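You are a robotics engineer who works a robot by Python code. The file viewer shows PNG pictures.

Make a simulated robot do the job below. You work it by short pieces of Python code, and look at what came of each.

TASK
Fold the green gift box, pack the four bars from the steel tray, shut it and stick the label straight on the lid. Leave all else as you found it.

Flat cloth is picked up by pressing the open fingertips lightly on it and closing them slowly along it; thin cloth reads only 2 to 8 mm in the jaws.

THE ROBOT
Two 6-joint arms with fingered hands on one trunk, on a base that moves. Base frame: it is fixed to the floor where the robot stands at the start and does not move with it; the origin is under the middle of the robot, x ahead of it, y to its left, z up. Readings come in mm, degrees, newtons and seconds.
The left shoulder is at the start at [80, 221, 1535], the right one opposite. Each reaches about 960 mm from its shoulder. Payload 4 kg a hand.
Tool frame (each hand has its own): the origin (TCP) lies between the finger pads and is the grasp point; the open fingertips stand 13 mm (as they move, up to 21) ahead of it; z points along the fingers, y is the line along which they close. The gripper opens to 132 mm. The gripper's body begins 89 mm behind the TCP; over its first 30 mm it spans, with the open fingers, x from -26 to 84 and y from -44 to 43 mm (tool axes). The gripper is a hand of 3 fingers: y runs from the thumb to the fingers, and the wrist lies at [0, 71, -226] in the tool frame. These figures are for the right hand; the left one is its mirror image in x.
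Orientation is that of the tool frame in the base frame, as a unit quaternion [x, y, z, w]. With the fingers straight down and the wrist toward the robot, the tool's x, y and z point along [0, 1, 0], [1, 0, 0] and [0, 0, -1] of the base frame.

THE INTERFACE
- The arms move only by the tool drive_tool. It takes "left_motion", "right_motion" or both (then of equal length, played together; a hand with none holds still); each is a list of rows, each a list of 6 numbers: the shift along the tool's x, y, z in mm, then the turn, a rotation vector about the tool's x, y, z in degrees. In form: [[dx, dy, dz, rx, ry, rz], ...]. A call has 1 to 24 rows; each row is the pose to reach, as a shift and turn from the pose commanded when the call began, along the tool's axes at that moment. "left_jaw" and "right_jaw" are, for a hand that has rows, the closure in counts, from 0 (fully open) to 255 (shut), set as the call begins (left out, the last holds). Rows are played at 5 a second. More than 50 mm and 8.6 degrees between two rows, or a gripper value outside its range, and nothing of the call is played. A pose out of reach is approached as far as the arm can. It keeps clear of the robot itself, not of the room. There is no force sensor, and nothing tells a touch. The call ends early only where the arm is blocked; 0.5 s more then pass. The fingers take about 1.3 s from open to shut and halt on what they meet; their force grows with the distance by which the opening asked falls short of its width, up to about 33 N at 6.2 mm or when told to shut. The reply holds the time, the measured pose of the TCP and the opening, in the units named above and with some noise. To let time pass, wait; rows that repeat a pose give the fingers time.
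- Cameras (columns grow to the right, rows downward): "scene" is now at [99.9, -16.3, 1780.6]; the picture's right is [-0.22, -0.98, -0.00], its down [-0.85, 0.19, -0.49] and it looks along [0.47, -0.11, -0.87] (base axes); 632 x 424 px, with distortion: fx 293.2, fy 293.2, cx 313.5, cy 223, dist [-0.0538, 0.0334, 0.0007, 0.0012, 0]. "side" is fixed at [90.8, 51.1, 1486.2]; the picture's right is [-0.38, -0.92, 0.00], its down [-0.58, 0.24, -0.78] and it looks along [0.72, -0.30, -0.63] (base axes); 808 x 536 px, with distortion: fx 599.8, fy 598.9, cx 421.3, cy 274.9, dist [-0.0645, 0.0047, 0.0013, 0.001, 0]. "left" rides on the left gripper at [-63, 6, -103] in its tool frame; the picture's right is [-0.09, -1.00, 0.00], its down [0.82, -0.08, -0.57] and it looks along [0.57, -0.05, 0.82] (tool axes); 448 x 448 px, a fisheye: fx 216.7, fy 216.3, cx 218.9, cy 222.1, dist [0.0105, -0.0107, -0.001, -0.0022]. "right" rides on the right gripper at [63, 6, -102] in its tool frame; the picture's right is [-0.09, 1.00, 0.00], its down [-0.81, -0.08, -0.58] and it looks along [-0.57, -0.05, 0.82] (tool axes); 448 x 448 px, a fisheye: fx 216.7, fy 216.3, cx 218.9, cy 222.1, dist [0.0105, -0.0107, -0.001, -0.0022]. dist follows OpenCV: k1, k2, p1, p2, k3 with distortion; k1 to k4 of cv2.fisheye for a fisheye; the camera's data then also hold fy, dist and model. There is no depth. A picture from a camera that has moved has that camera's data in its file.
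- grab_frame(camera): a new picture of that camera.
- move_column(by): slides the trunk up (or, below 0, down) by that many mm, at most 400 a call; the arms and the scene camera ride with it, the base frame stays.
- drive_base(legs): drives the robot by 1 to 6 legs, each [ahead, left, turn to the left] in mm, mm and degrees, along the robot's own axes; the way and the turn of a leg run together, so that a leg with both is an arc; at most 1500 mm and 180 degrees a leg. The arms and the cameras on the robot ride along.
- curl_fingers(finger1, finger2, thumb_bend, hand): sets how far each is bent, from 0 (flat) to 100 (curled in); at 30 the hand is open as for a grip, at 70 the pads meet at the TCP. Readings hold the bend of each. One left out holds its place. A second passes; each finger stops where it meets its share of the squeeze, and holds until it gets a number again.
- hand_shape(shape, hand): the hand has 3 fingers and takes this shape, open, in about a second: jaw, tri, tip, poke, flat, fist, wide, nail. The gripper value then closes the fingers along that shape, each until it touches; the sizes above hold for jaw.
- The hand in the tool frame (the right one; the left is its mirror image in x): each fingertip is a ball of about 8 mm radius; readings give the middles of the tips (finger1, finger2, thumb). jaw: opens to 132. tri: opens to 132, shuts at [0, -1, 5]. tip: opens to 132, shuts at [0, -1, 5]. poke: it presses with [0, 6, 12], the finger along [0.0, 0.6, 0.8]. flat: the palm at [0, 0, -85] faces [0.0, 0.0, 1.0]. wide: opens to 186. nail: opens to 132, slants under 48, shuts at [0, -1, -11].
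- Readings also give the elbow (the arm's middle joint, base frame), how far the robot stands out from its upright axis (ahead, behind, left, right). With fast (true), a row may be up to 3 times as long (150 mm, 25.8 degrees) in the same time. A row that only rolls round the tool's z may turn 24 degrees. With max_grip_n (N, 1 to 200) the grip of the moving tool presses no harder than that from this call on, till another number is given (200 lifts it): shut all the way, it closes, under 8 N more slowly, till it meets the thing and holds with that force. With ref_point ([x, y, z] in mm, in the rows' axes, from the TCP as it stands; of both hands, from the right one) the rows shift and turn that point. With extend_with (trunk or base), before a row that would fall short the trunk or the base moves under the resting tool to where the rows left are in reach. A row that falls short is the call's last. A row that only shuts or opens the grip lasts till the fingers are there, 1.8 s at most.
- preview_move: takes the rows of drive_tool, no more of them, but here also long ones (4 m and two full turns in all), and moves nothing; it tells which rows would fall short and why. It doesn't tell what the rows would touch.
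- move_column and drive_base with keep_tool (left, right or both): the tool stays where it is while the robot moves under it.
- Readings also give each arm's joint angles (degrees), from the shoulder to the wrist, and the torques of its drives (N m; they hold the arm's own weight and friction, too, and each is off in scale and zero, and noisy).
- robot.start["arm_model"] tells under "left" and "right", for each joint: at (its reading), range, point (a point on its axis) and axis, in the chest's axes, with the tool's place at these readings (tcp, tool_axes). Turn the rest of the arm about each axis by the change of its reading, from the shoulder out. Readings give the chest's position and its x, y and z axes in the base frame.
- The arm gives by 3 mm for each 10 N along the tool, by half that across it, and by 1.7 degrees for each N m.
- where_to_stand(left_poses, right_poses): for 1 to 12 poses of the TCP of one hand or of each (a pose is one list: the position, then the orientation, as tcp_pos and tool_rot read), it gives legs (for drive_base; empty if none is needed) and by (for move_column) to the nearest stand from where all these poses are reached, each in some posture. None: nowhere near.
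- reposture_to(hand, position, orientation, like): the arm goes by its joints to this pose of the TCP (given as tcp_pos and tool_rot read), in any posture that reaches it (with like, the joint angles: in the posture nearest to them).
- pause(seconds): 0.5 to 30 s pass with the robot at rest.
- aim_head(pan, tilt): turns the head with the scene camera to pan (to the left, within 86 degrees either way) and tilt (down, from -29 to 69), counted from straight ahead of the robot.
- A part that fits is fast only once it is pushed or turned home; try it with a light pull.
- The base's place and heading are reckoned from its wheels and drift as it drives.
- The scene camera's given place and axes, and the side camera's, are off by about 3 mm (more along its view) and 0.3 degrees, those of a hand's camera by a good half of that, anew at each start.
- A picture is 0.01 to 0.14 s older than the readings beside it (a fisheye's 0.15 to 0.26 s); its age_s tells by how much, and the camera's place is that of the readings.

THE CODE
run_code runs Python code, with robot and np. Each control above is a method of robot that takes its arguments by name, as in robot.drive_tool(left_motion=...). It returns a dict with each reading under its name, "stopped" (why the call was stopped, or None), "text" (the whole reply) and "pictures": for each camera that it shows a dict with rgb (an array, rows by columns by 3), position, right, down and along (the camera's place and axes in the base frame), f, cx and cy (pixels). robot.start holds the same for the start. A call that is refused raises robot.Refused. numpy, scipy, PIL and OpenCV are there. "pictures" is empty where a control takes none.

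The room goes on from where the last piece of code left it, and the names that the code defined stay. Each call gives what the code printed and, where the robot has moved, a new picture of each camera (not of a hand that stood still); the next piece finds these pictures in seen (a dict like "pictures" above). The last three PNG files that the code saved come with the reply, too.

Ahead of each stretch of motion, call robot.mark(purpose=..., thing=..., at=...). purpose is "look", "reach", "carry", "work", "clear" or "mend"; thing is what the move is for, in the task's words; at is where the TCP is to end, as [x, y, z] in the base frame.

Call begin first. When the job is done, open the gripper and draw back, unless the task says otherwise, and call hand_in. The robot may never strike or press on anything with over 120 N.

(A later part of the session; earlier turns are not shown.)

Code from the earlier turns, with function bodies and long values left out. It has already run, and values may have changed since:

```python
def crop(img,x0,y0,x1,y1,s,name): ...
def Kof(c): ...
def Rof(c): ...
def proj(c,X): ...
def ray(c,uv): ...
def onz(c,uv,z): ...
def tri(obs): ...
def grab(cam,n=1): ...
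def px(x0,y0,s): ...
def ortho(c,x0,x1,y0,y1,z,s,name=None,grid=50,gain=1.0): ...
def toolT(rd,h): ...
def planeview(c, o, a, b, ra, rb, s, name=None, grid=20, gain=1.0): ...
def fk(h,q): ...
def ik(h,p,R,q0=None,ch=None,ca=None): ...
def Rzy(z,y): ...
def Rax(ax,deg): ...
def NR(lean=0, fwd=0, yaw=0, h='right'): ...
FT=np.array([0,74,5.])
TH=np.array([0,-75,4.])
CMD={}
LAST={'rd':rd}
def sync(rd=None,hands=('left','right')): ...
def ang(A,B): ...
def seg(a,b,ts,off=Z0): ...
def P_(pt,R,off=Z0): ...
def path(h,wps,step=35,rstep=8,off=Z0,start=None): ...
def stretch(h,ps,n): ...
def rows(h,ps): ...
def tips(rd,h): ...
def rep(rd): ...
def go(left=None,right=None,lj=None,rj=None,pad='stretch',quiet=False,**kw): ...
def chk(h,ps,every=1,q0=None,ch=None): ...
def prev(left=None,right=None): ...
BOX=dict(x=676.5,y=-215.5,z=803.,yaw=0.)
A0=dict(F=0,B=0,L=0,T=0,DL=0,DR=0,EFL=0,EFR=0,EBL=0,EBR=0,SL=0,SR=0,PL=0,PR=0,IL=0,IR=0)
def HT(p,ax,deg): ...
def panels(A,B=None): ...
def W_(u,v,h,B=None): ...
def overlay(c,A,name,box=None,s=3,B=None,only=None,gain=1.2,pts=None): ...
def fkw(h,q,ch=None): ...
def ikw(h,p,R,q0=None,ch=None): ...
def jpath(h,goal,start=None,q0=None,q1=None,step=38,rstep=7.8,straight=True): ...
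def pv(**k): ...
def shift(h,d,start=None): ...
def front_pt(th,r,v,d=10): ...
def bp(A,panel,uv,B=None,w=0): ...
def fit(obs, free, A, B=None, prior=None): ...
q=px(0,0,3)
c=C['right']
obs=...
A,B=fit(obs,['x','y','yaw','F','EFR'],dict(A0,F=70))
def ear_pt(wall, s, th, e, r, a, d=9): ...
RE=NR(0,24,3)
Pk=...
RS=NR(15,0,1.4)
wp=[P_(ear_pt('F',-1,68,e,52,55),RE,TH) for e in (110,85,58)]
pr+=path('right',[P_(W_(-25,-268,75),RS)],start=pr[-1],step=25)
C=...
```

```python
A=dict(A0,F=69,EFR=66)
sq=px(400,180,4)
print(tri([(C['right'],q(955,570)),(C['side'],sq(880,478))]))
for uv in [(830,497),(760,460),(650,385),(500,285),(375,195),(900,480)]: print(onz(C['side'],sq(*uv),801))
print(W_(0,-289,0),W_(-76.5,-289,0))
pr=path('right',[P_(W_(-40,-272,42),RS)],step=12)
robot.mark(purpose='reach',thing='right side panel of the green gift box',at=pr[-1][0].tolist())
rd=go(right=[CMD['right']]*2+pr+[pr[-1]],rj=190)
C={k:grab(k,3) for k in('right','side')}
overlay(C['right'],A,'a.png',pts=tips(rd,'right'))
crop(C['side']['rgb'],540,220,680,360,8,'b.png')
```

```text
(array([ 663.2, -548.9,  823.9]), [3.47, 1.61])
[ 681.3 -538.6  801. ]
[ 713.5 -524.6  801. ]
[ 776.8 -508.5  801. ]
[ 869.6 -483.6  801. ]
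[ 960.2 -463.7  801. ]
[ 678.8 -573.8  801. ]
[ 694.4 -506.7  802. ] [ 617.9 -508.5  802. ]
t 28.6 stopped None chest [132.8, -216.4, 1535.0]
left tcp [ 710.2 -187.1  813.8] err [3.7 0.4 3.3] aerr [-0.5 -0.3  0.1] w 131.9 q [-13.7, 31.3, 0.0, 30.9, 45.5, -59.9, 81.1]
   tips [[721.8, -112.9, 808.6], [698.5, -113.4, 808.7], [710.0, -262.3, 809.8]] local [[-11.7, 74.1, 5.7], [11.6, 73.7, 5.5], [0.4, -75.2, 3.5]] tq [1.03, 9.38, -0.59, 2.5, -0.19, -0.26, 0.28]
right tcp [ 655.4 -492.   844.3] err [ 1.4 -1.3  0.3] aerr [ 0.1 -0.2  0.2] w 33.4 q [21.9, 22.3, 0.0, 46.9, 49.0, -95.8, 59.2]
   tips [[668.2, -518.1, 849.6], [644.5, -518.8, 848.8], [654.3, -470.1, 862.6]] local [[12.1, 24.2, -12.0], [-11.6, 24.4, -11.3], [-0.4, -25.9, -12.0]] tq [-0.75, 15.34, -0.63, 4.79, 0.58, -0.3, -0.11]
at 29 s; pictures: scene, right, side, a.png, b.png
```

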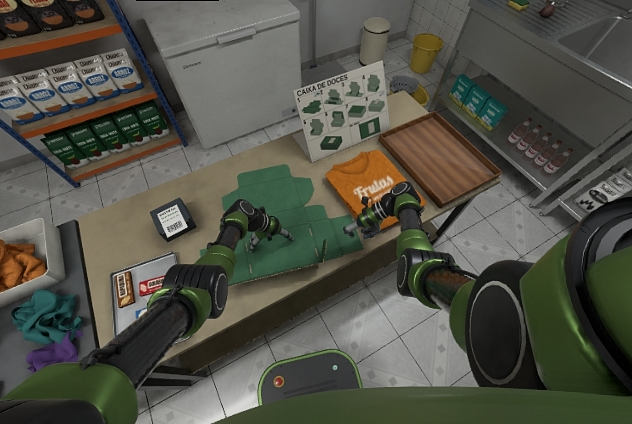

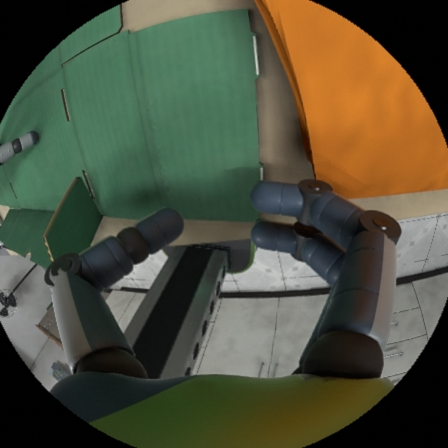

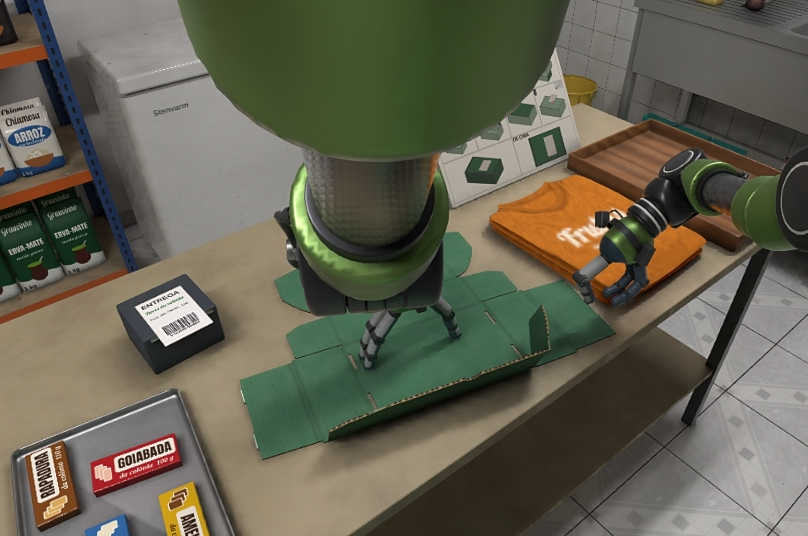

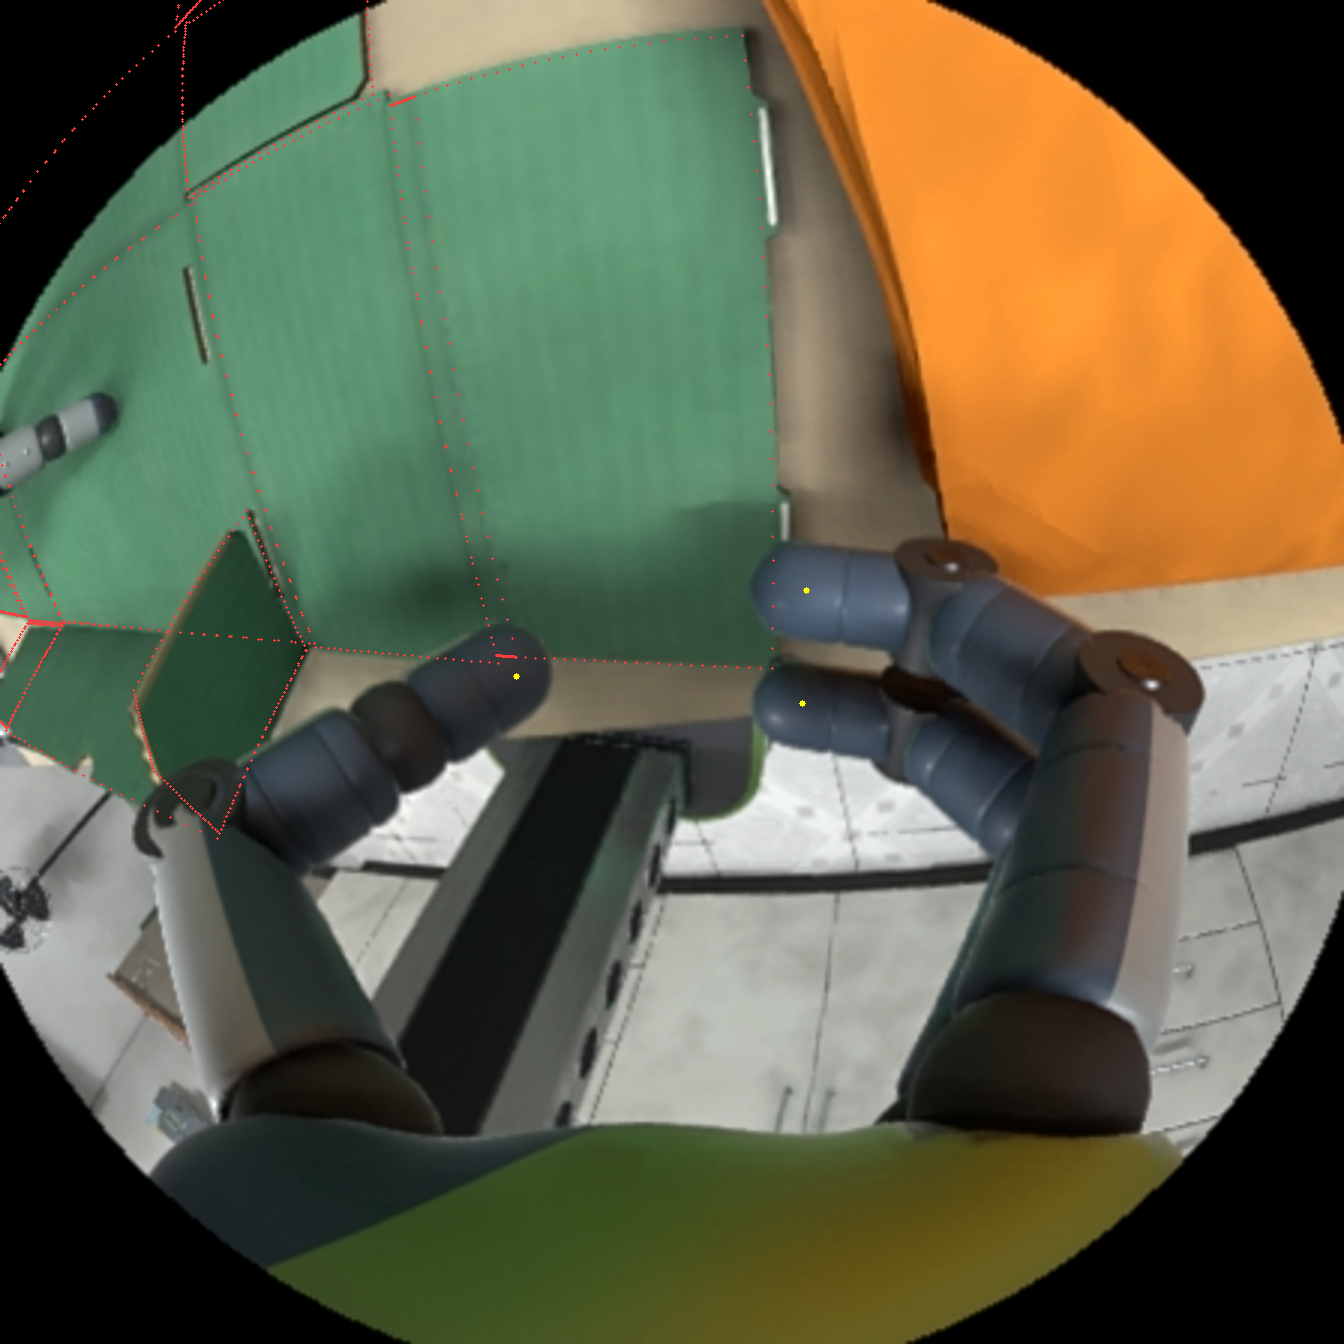

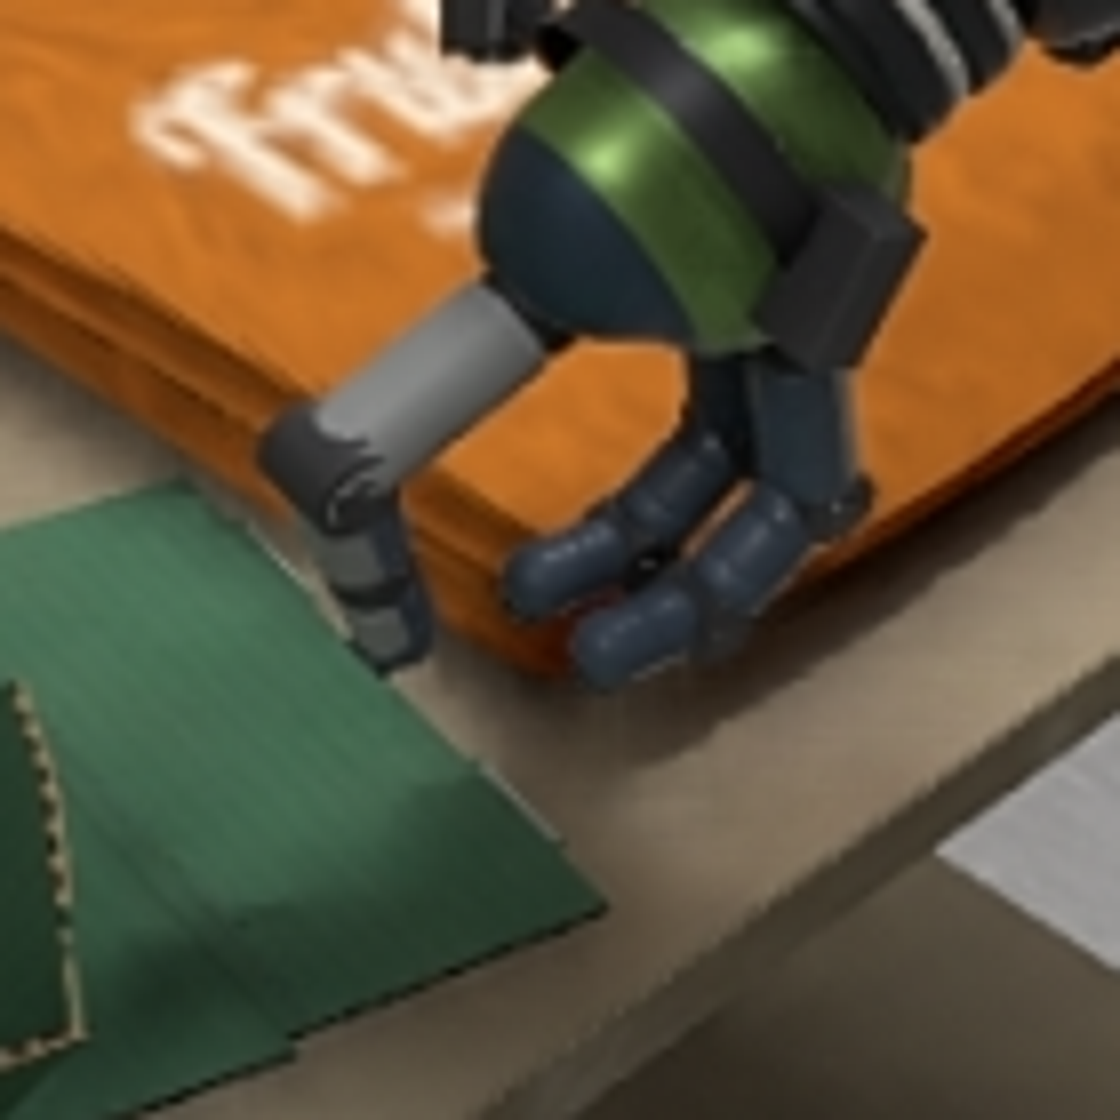

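```python
def intool(c,rd,h,uv,x):
    p,R=toolT(rd,h); o=R.T@(c['position']-p); d=R.T@ray(c,uv); return o+d*(x-o[0])/d[0]
print('DIP',intool(C['right'],rd,'right',q(945,560),20),'PIP',intool(C['right'],rd,'right',q(1140,665),22),'tip',intool(C['right'],rd,'right',q(800,590),12))
sync(rd,['right'])
FN=np.array([0,24.3,-11.7]); RS=NR(3,0,1.4)
pr=path('right',[P_(W_(-77,-303,20),RS,FN),(*P_(W_(-77,-303,9),RS,FN),6),(*P_(W_(-77,-303,6),RS,FN),3)],step=16,off=FN)
if pv(right=pr):
    robot.mark(purpose='reach',thing='edge of the right side panel',at=pr[-1][0].tolist())
    rd=go(right=pr)
    C={k:grab(k,3) for k in('right','side')}
    overlay(C['right'],A,'a.png',(130,100,400,330),5,pts=tips(rd,'right'))
    crop(C['side']['rgb'],550,260,670,370,10,'b.png')
```

```text
DIP [ 20.   44.3 -19.4] PIP [ 22.   58.2 -51.7] tip [ 12.   23.2 -11.7]
every row is in reach
t 30.6 stopped None chest [132.3, -215.9, 1535.1]
left tcp [ 710.1 -186.8  813.9] err [3.6 0.7 3.4] aerr [-0.6 -0.2  0.2] w 131.4 q [-13.6, 31.4, 0.0, 30.7, 45.8, -59.8, 80.8]
   tips [[721.8, -112.3, 809.3], [698.2, -113.1, 808.6], [710.0, -262.0, 810.1]] local [[-12.0, 74.4, 4.9], [11.6, 73.7, 5.5], [0.4, -75.2, 3.5]] tq [0.81, 9.45, -0.6, 3.0, -0.17, -0.42, 0.37]
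right tcp [ 617.9 -495.9  800. ] err [0.8 1.8 2.4] aerr [ 0.1 -0.3  0.2] w 33.8 q [19.0, 14.1, 0.0, 54.7, 39.8, -87.8, 60.5]
   tips [[630.6, -520.4, 810.7], [607.0, -521.2, 809.9], [617.0, -471.2, 813.5]] local [[12.1, 24.2, -12.0], [-11.6, 24.4, -11.3], [-0.1, -25.4, -12.1]] tq [-0.59, 12.84, -0.66, 4.49, 0.37, -0.07, -0.21]
at 31 s; pictures: scene, right, side, a.png, b.png
```

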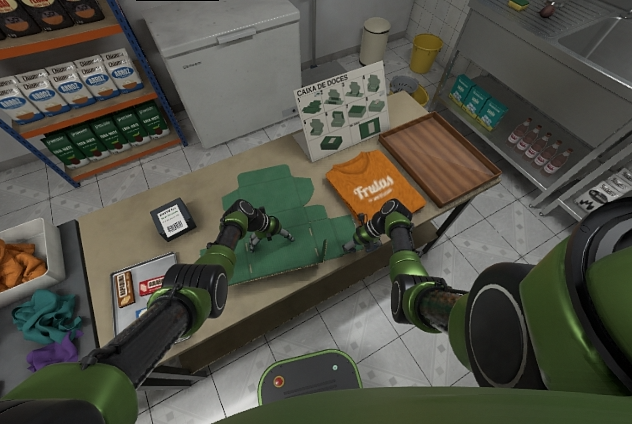

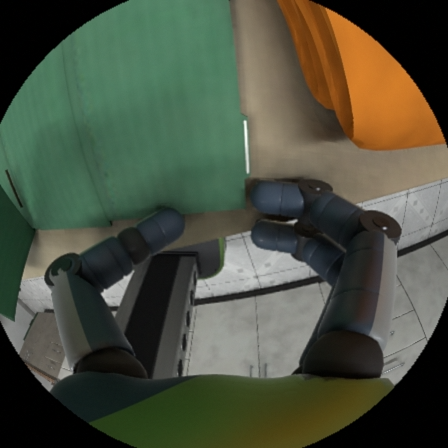

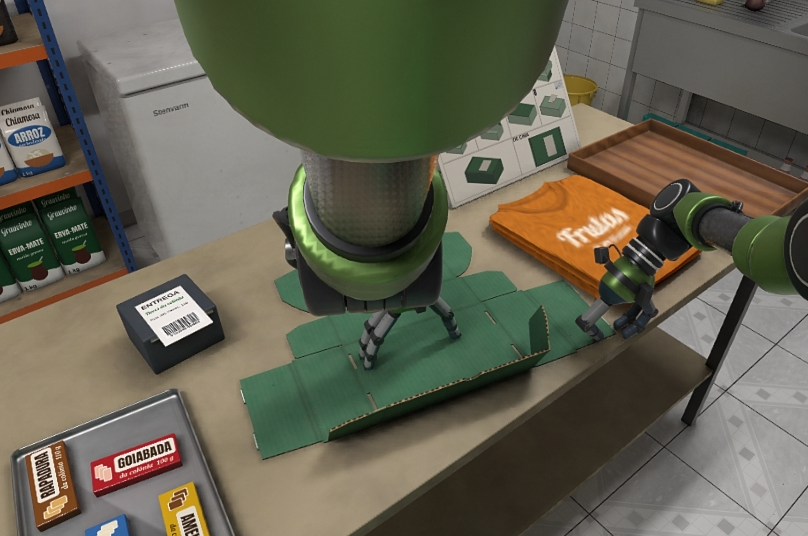

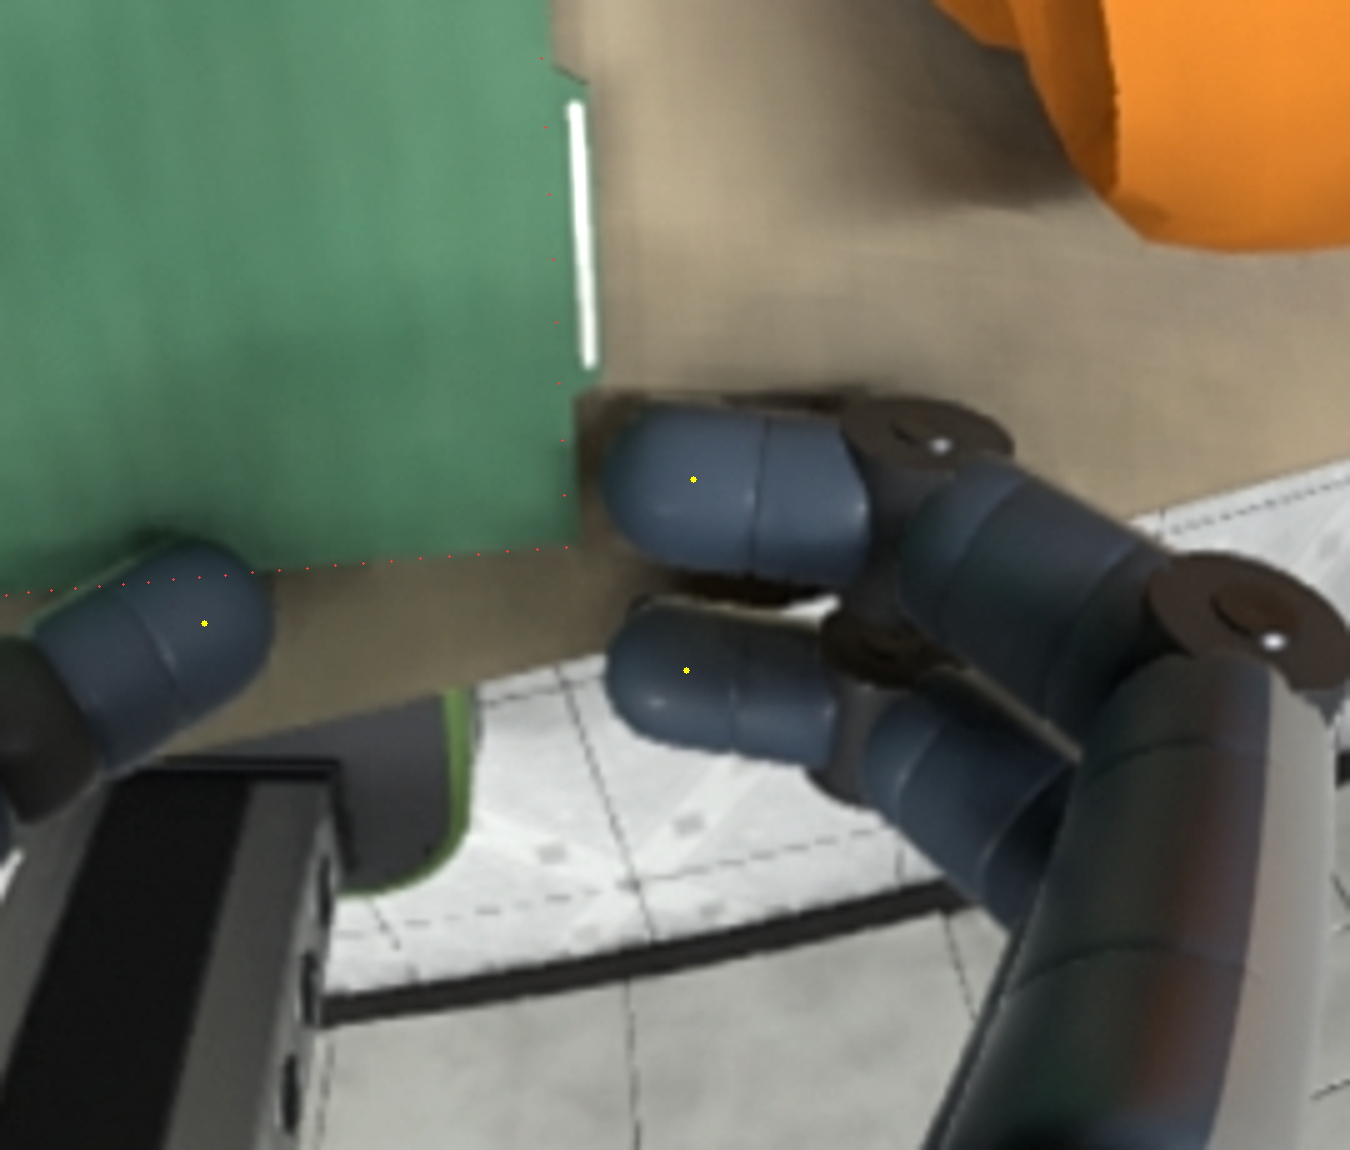

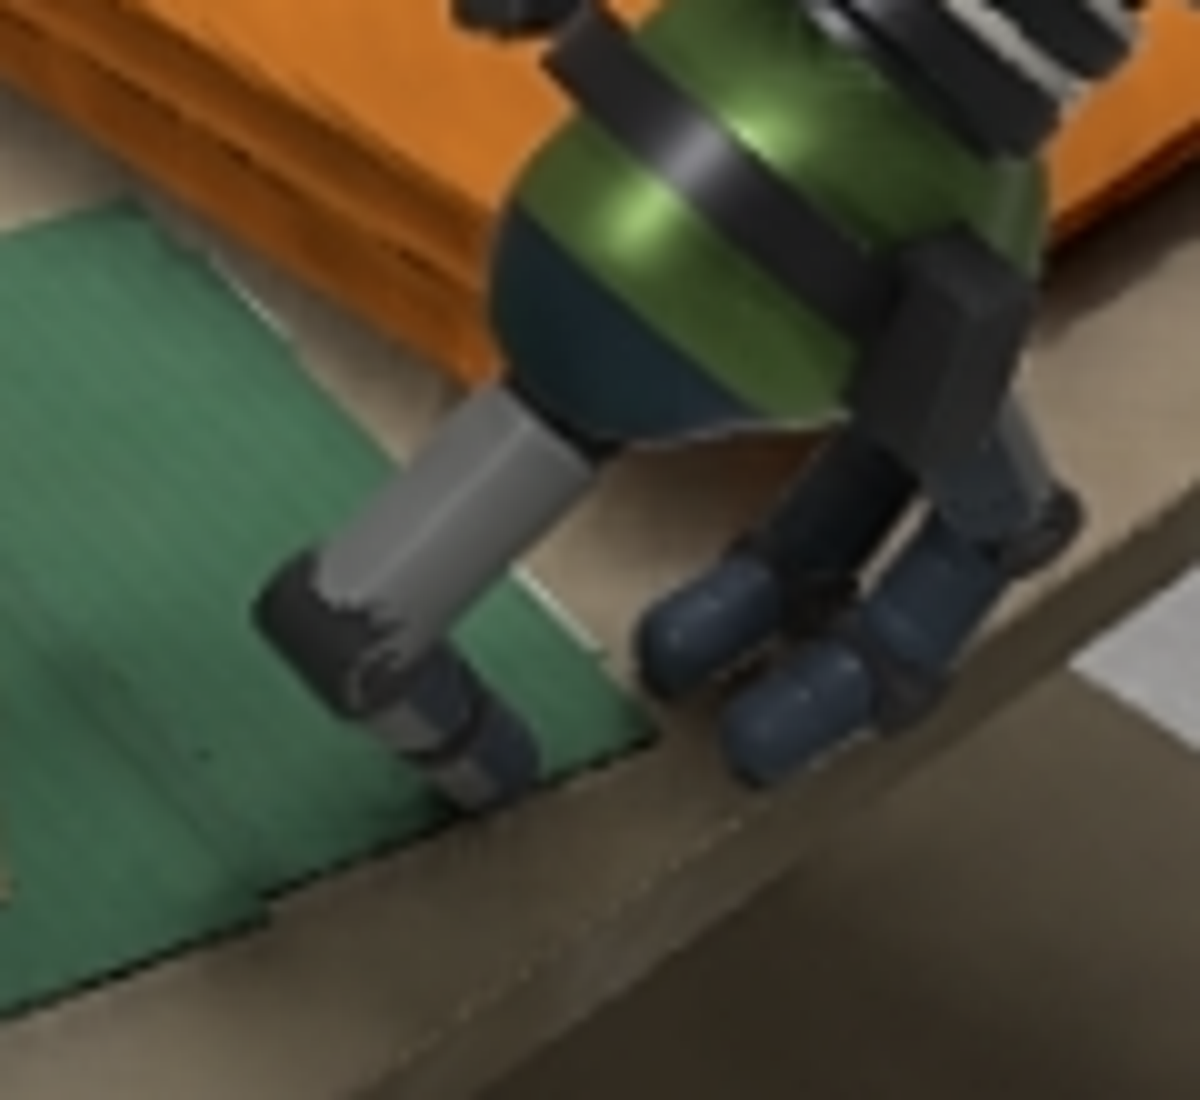

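```python
RS=NR(5,0,1.4)
rd=go(right=path('right',[P_(W_(-77,-303,3.5),RS,FN)],step=2,off=FN))
```

```text
t 31.5 stopped None chest [132.1, -216.0, 1535.1]
left tcp [ 710.  -187.1  813.8] err [3.5 0.4 3.3] aerr [-0.3 -0.5  0.2] w 131.5 q [-13.7, 31.5, 0.0, 30.5, 45.6, -59.7, 80.9]
   tips [[721.2, -112.7, 808.4], [698.1, -113.4, 808.8], [709.9, -262.3, 809.7]] local [[-11.5, 74.3, 6.1], [11.6, 73.7, 5.5], [0.4, -75.2, 3.5]] tq [1.31, 9.43, -0.64, 2.46, -0.38, -0.34, 0.4]
right tcp [ 617.1 -496.4  799.5] err [0.  0.9 3.5] aerr [ 0.2 -0.2  0.2] w 33.8 q [19.9, 15.1, 0.0, 52.7, 41.2, -88.5, 59.0]
   tips [[629.9, -521.2, 809.3], [606.2, -522.0, 808.5], [617.4, -471.5, 813.2]] local [[12.1, 24.2, -12.0], [-11.6, 24.4, -11.3], [1.0, -26.0, -11.4]] tq [-0.33, 11.94, -0.67, 3.26, 0.0, 0.0, -0.12]
at 31 s; pictures: scene, side
```

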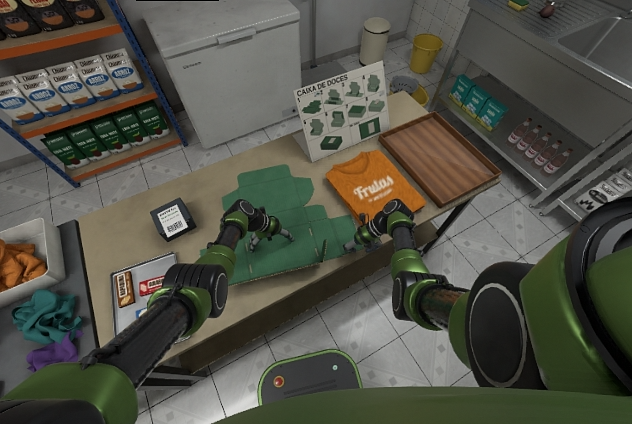

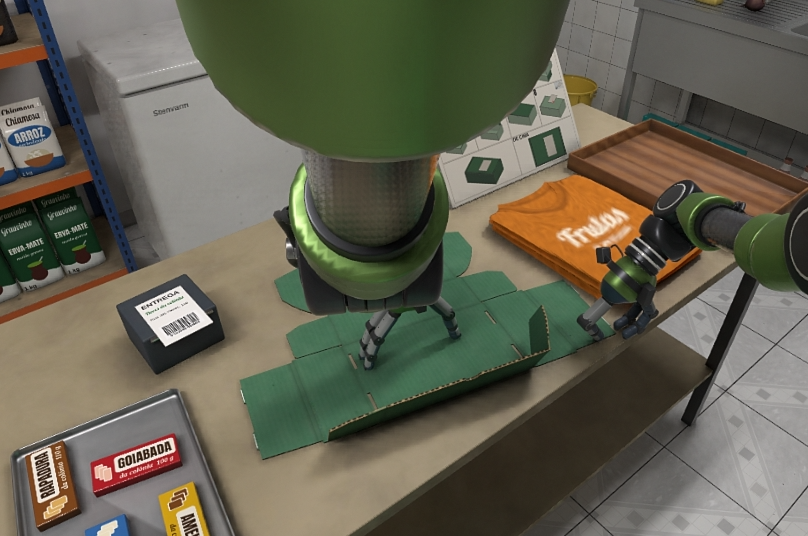

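```python
robot.mark(purpose='work',thing='lift the right side panel',at=P_(W_(-77,-291,3.5),RS,FN)[0].tolist())
rd=go(right=path('right',[P_(W_(-77,-291,3.5),RS,FN)],step=3,off=FN))
C={k:grab(k,3) for k in('right','side')}
overlay(C['right'],A,'a.png',(100,0,400,300),4,pts=tips(rd,'right'))
crop(C['side']['rgb'],520,250,670,380,8,'b.png')
```

```text
t 32.9 stopped None chest [130.7, -217.0, 1535.4]
left tcp [ 710.4 -187.9  815.1] err [ 3.9 -0.4  4.6] aerr [-0.6 -0.3  0.2] w 131.5 q [-13.6, 31.5, 0.0, 30.5, 45.8, -59.8, 80.6]
   tips [[722.3, -114.3, 811.9], [698.5, -114.2, 809.8], [710.3, -263.1, 811.3]] local [[-12.2, 73.5, 3.6], [11.6, 73.7, 5.5], [0.4, -75.2, 3.5]] tq [0.39, 9.81, -0.74, 2.64, 0.07, -0.47, 0.36]
right tcp [ 618.4 -486.8  801.4] err [ 1.6 -1.5  5.4] aerr [-0.2 -0.2 -0. ] w 35.7 q [18.5, 14.4, 0.0, 53.9, 41.6, -87.7, 60.7]
   tips [[631.7, -515.2, 810.2], [607.0, -513.0, 810.5], [618.3, -460.5, 814.3]] local [[12.6, 27.9, -11.1], [-12.0, 25.1, -11.3], [0.6, -27.3, -10.6]] tq [-3.37, 10.9, -0.75, 2.74, 1.41, -0.39, -0.31]
at 33 s; pictures: scene, right, side, a.png, b.png
```

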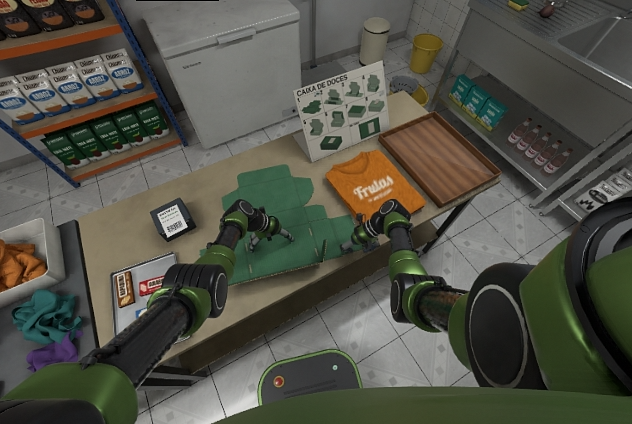

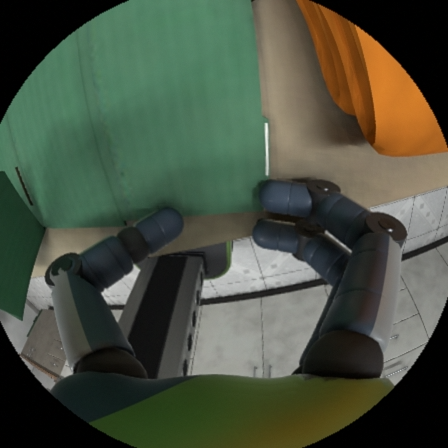

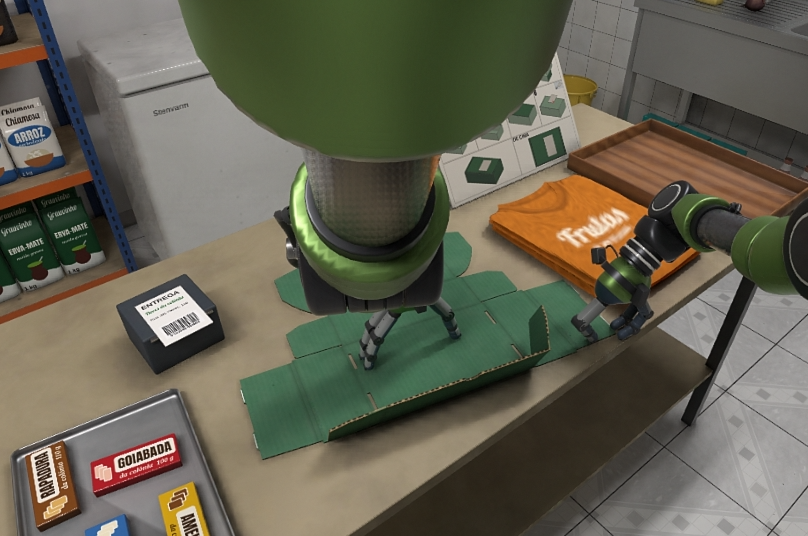

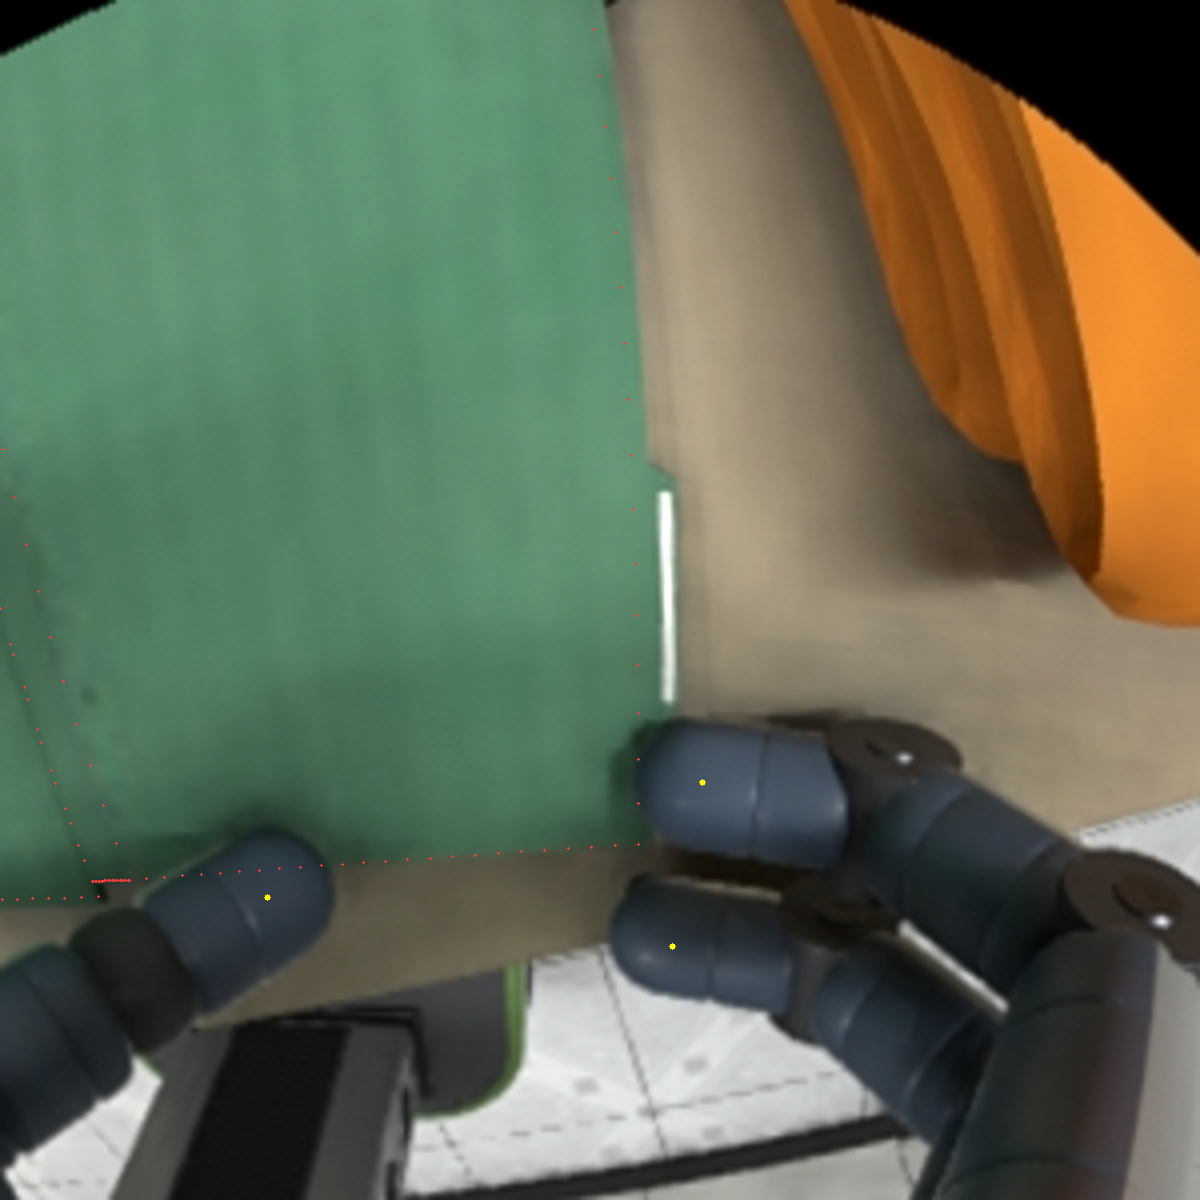

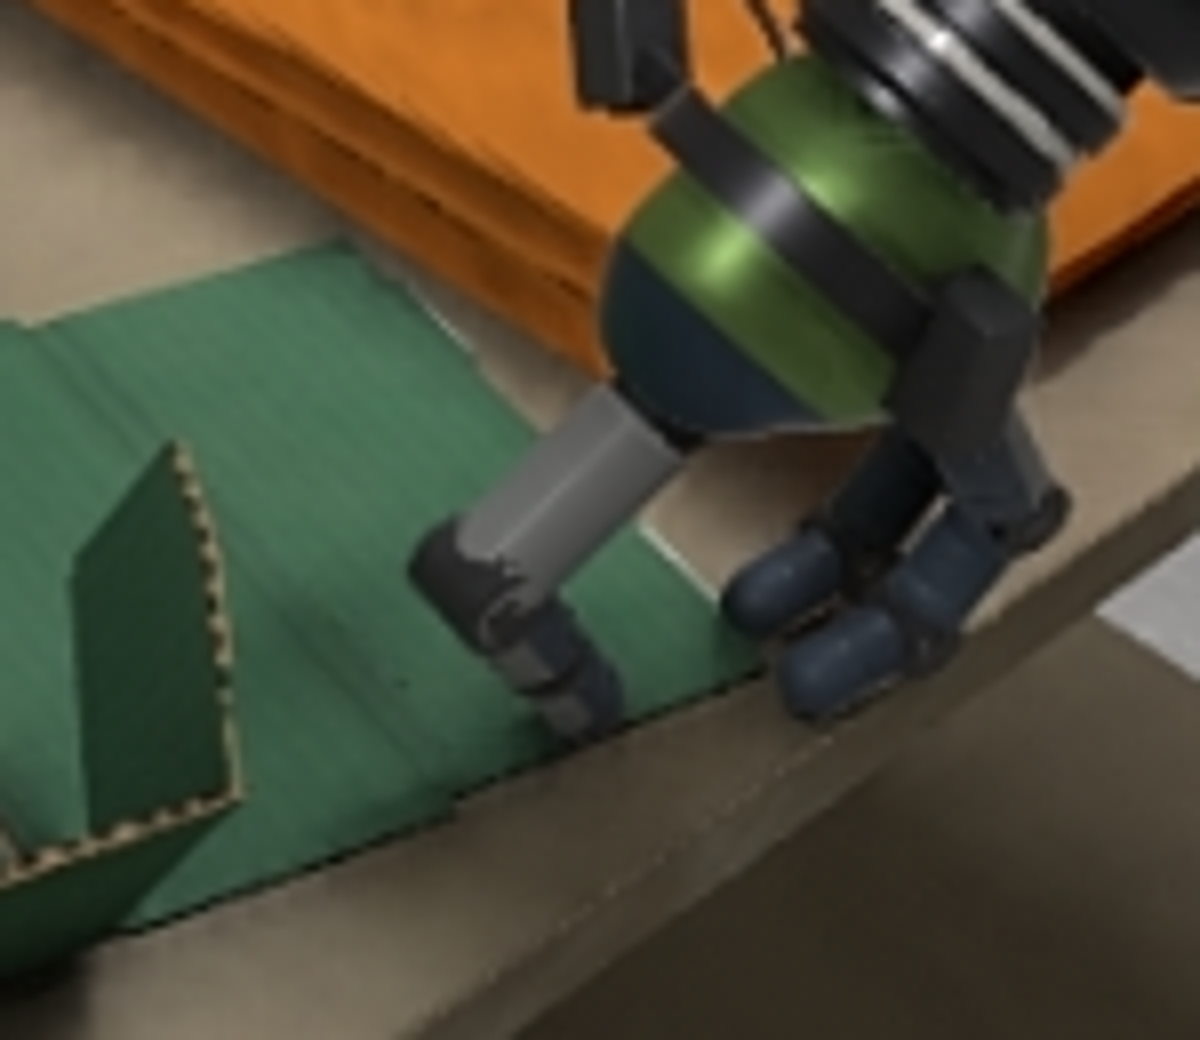

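```python
rd=go(right=path('right',[(*P_(W_(-77,-290.5,12),NR(7,0,1.4),FN),3),(*P_(W_(-77,-289,26),NR(12,0,1.4),FN),7)],off=FN))
C={k:grab(k,3) for k in('right','side')}
overlay(C['right'],A,'a.png',(0,0,400,300),3,pts=tips(rd,'right'))
crop(C['side']['rgb'],520,250,670,380,8,'b.png')
```

```text
t 35.0 stopped None chest [130.3, -216.0, 1535.7]
left tcp [ 710.4 -187.5  815.3] err [3.9 0.  4.8] aerr [-0.5 -0.3  0.1] w 132.0 q [-13.5, 31.3, 0.0, 30.9, 45.7, -60.0, 80.8]
   tips [[722.0, -113.4, 811.1], [698.4, -113.8, 809.7], [710.1, -261.6, 810.3]] local [[-11.7, 74.1, 4.7], [11.9, 73.7, 6.0], [0.5, -74.1, 4.6]] tq [-1.1, 9.72, -0.57, 3.17, 0.18, -0.23, 0.33]
right tcp [ 616.7 -484.6  822. ] err [-0.  -2.2  0.4] aerr [-0.2 -0.2 -0.2] w 34.2 q [21.5, 14.6, 0.0, 55.5, 46.6, -94.4, 59.8]
   tips [[629.1, -511.0, 827.8], [605.3, -511.7, 827.9], [616.2, -461.3, 839.2]] local [[11.9, 24.9, -11.1], [-12.0, 25.1, -11.3], [0.1, -26.3, -12.1]] tq [-3.54, 12.25, -0.68, 3.83, 1.91, -1.11, -0.21]
at 35 s; pictures: scene, right, side, a.png, b.png
```

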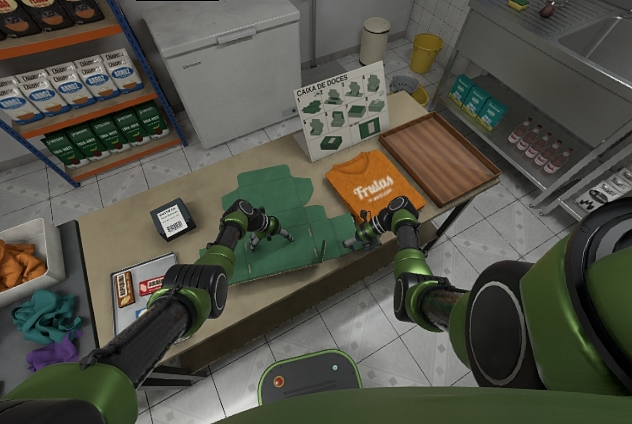

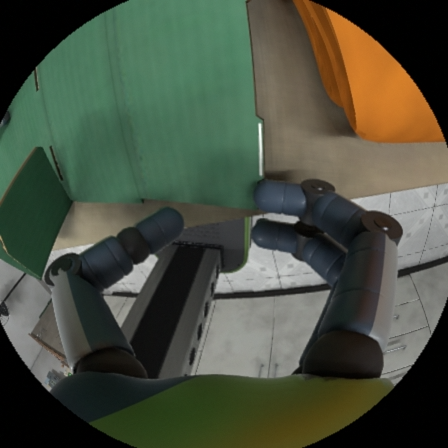

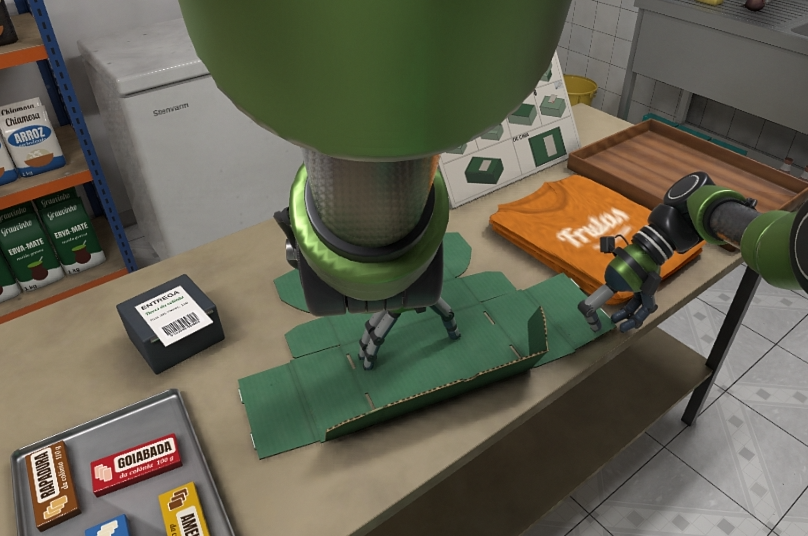

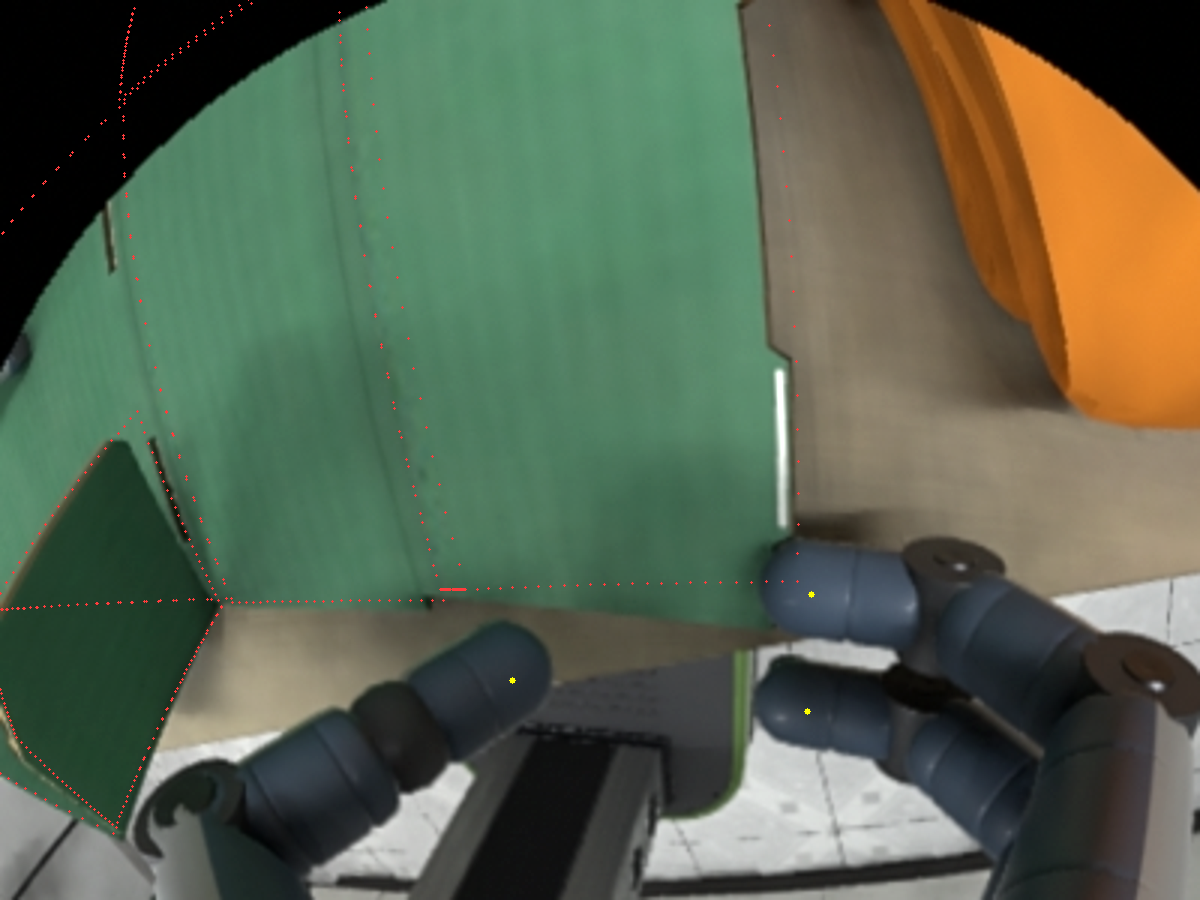

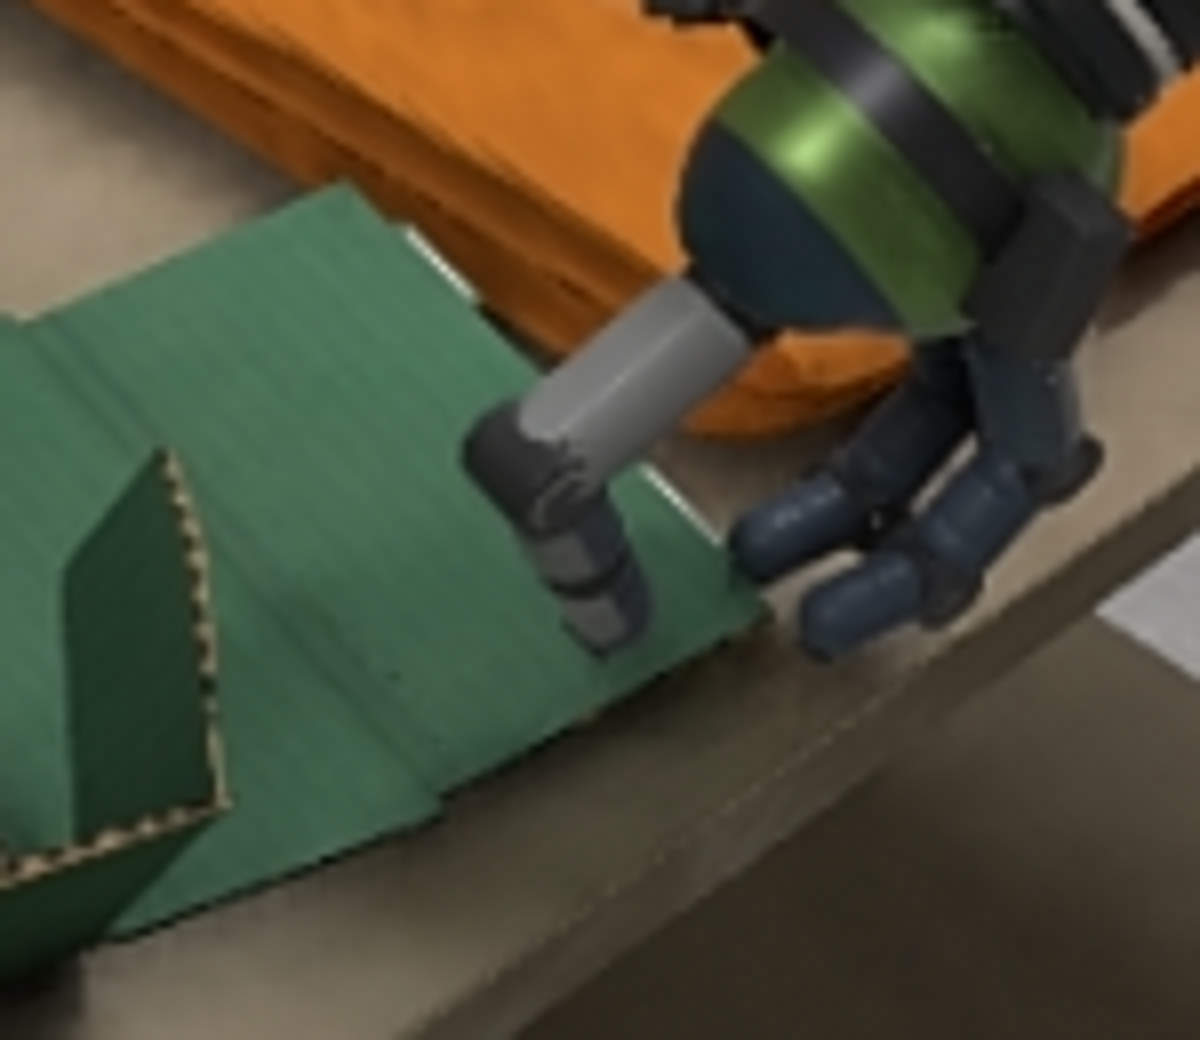

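```python
c=C['right']
obs=[(c,'SR',(-82.5,-206),q(428,608)),(c,'base',(-26,-120.5),q(153,440)),(c,'base',(26,-120.5),q(110,270)),(c,'base',(-81,-125),q(220,603)),(c,'IR',((-76.5,-289),(76.5,-289)),q(766,340)),(c,'IR',((-76.5,-289),(76.5,-289)),q(743,30)),(c,'IR',((-76.5,-289),(-79.5,-213)),q(740,624))]
A_,B=fit(obs,['x','y','yaw','IR'],dict(A,IR=13)); BOX.update(B)
def chain(s,S,phi,l=76,d=0):
    # point on the inner wall, l from its hinge, d out of its outer face; returns v,h
    dv=lambda a:np.array([np.cos(np.radians(a)),np.sin(np.radians(a))])
    X=80*dv(S)+7*dv(S+phi/2)+l*dv(S+phi)+d*dv(S+phi-90); return s*(126+X[0]),X[1]
t1=tips(LAST['rd'],'right')[0]; loc=Rax([0,0,1],-BOX['yaw'])@(t1-W_(0,0,0)); print('tip in box',loc,'edge',chain(-1,0,A_['IR']))
```

```text
{'x': 689.3, 'y': -213.9, 'yaw': 0.2, 'IR': 8.3} rms 0.92 max 2.2
tip in box [ -61.2 -296.8   25.8] edge (np.float64(-288.18166727964314), np.float64(11.505227313828108))
at 35 s; pictures: none, as the robot has not moved
```

```python
NC=np.array([12,18.5,-4.5])
p0=CMD['right'][0]+CMD['right'][1]@NC; e0=np.array(chain(-1,0,13))
wp=[]
for i,(S,ph,ln) in enumerate([(3,20,12),(7,27,10),(13,35,7),(21,44,3),(30,53,-2),(40,62,-8),(50,70,-14)]):
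    d=np.array(chain(-1,S,ph))-e0
    wp.append(P_(p0+[0,d[0]-min(2,1+i),d[1]],NR(ln,0,1.4),NC))
pr=path('right',wp,step=14,off=NC); print(len(pr))
if pv(right=pr):
    robot.mark(purpose='work',thing='crease the right side panel',at=pr[-1][0].tolist())
    rd=go(right=pr)
    C={k:grab(k,3) for k in('right','side')}
    overlay(C['right'],dict(A,SR=50,PR=35,IR=35),'a.png',pts=tips(rd,'right'))
    crop(C['side']['rgb'],400,160,680,400,5,'b.png')
```

```text
18
every row is in reach
t 40.0 stopped None chest [131.1, -214.6, 1534.9]
left tcp [ 711.5 -187.1  813.9] err [5.  0.4 3.4] aerr [-0.3 -0.3 -0. ] w 131.3 q [-13.7, 31.4, 0.0, 30.7, 45.5, -59.9, 81.0]
   tips [[723.4, -112.7, 810.5], [700.1, -113.0, 809.3], [711.9, -262.4, 809.8]] local [[-11.9, 74.4, 4.1], [11.4, 74.1, 5.1], [-0.4, -75.3, 3.5]] tq [0.99, 9.5, -0.57, 3.44, -0.06, -0.15, 0.27]
right tcp [ 615.5 -340.6  930.1] err [-1.3 -1.1  0.6] aerr [-0.   0.3 -0.3] w 33.4 q [-11.7, 5.1, 0.0, 91.5, 25.6, -91.6, 102.1]
   tips [[627.9, -361.8, 946.8], [604.0, -362.4, 947.2], [615.1, -312.2, 935.5]] local [[11.9, 24.9, -11.1], [-12.0, 25.1, -11.3], [0.1, -26.3, -12.1]] tq [-0.88, 11.39, -0.62, 6.15, 0.27, 0.11, -0.06]
at 40 s; pictures: scene, right, side, a.png, b.png
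```

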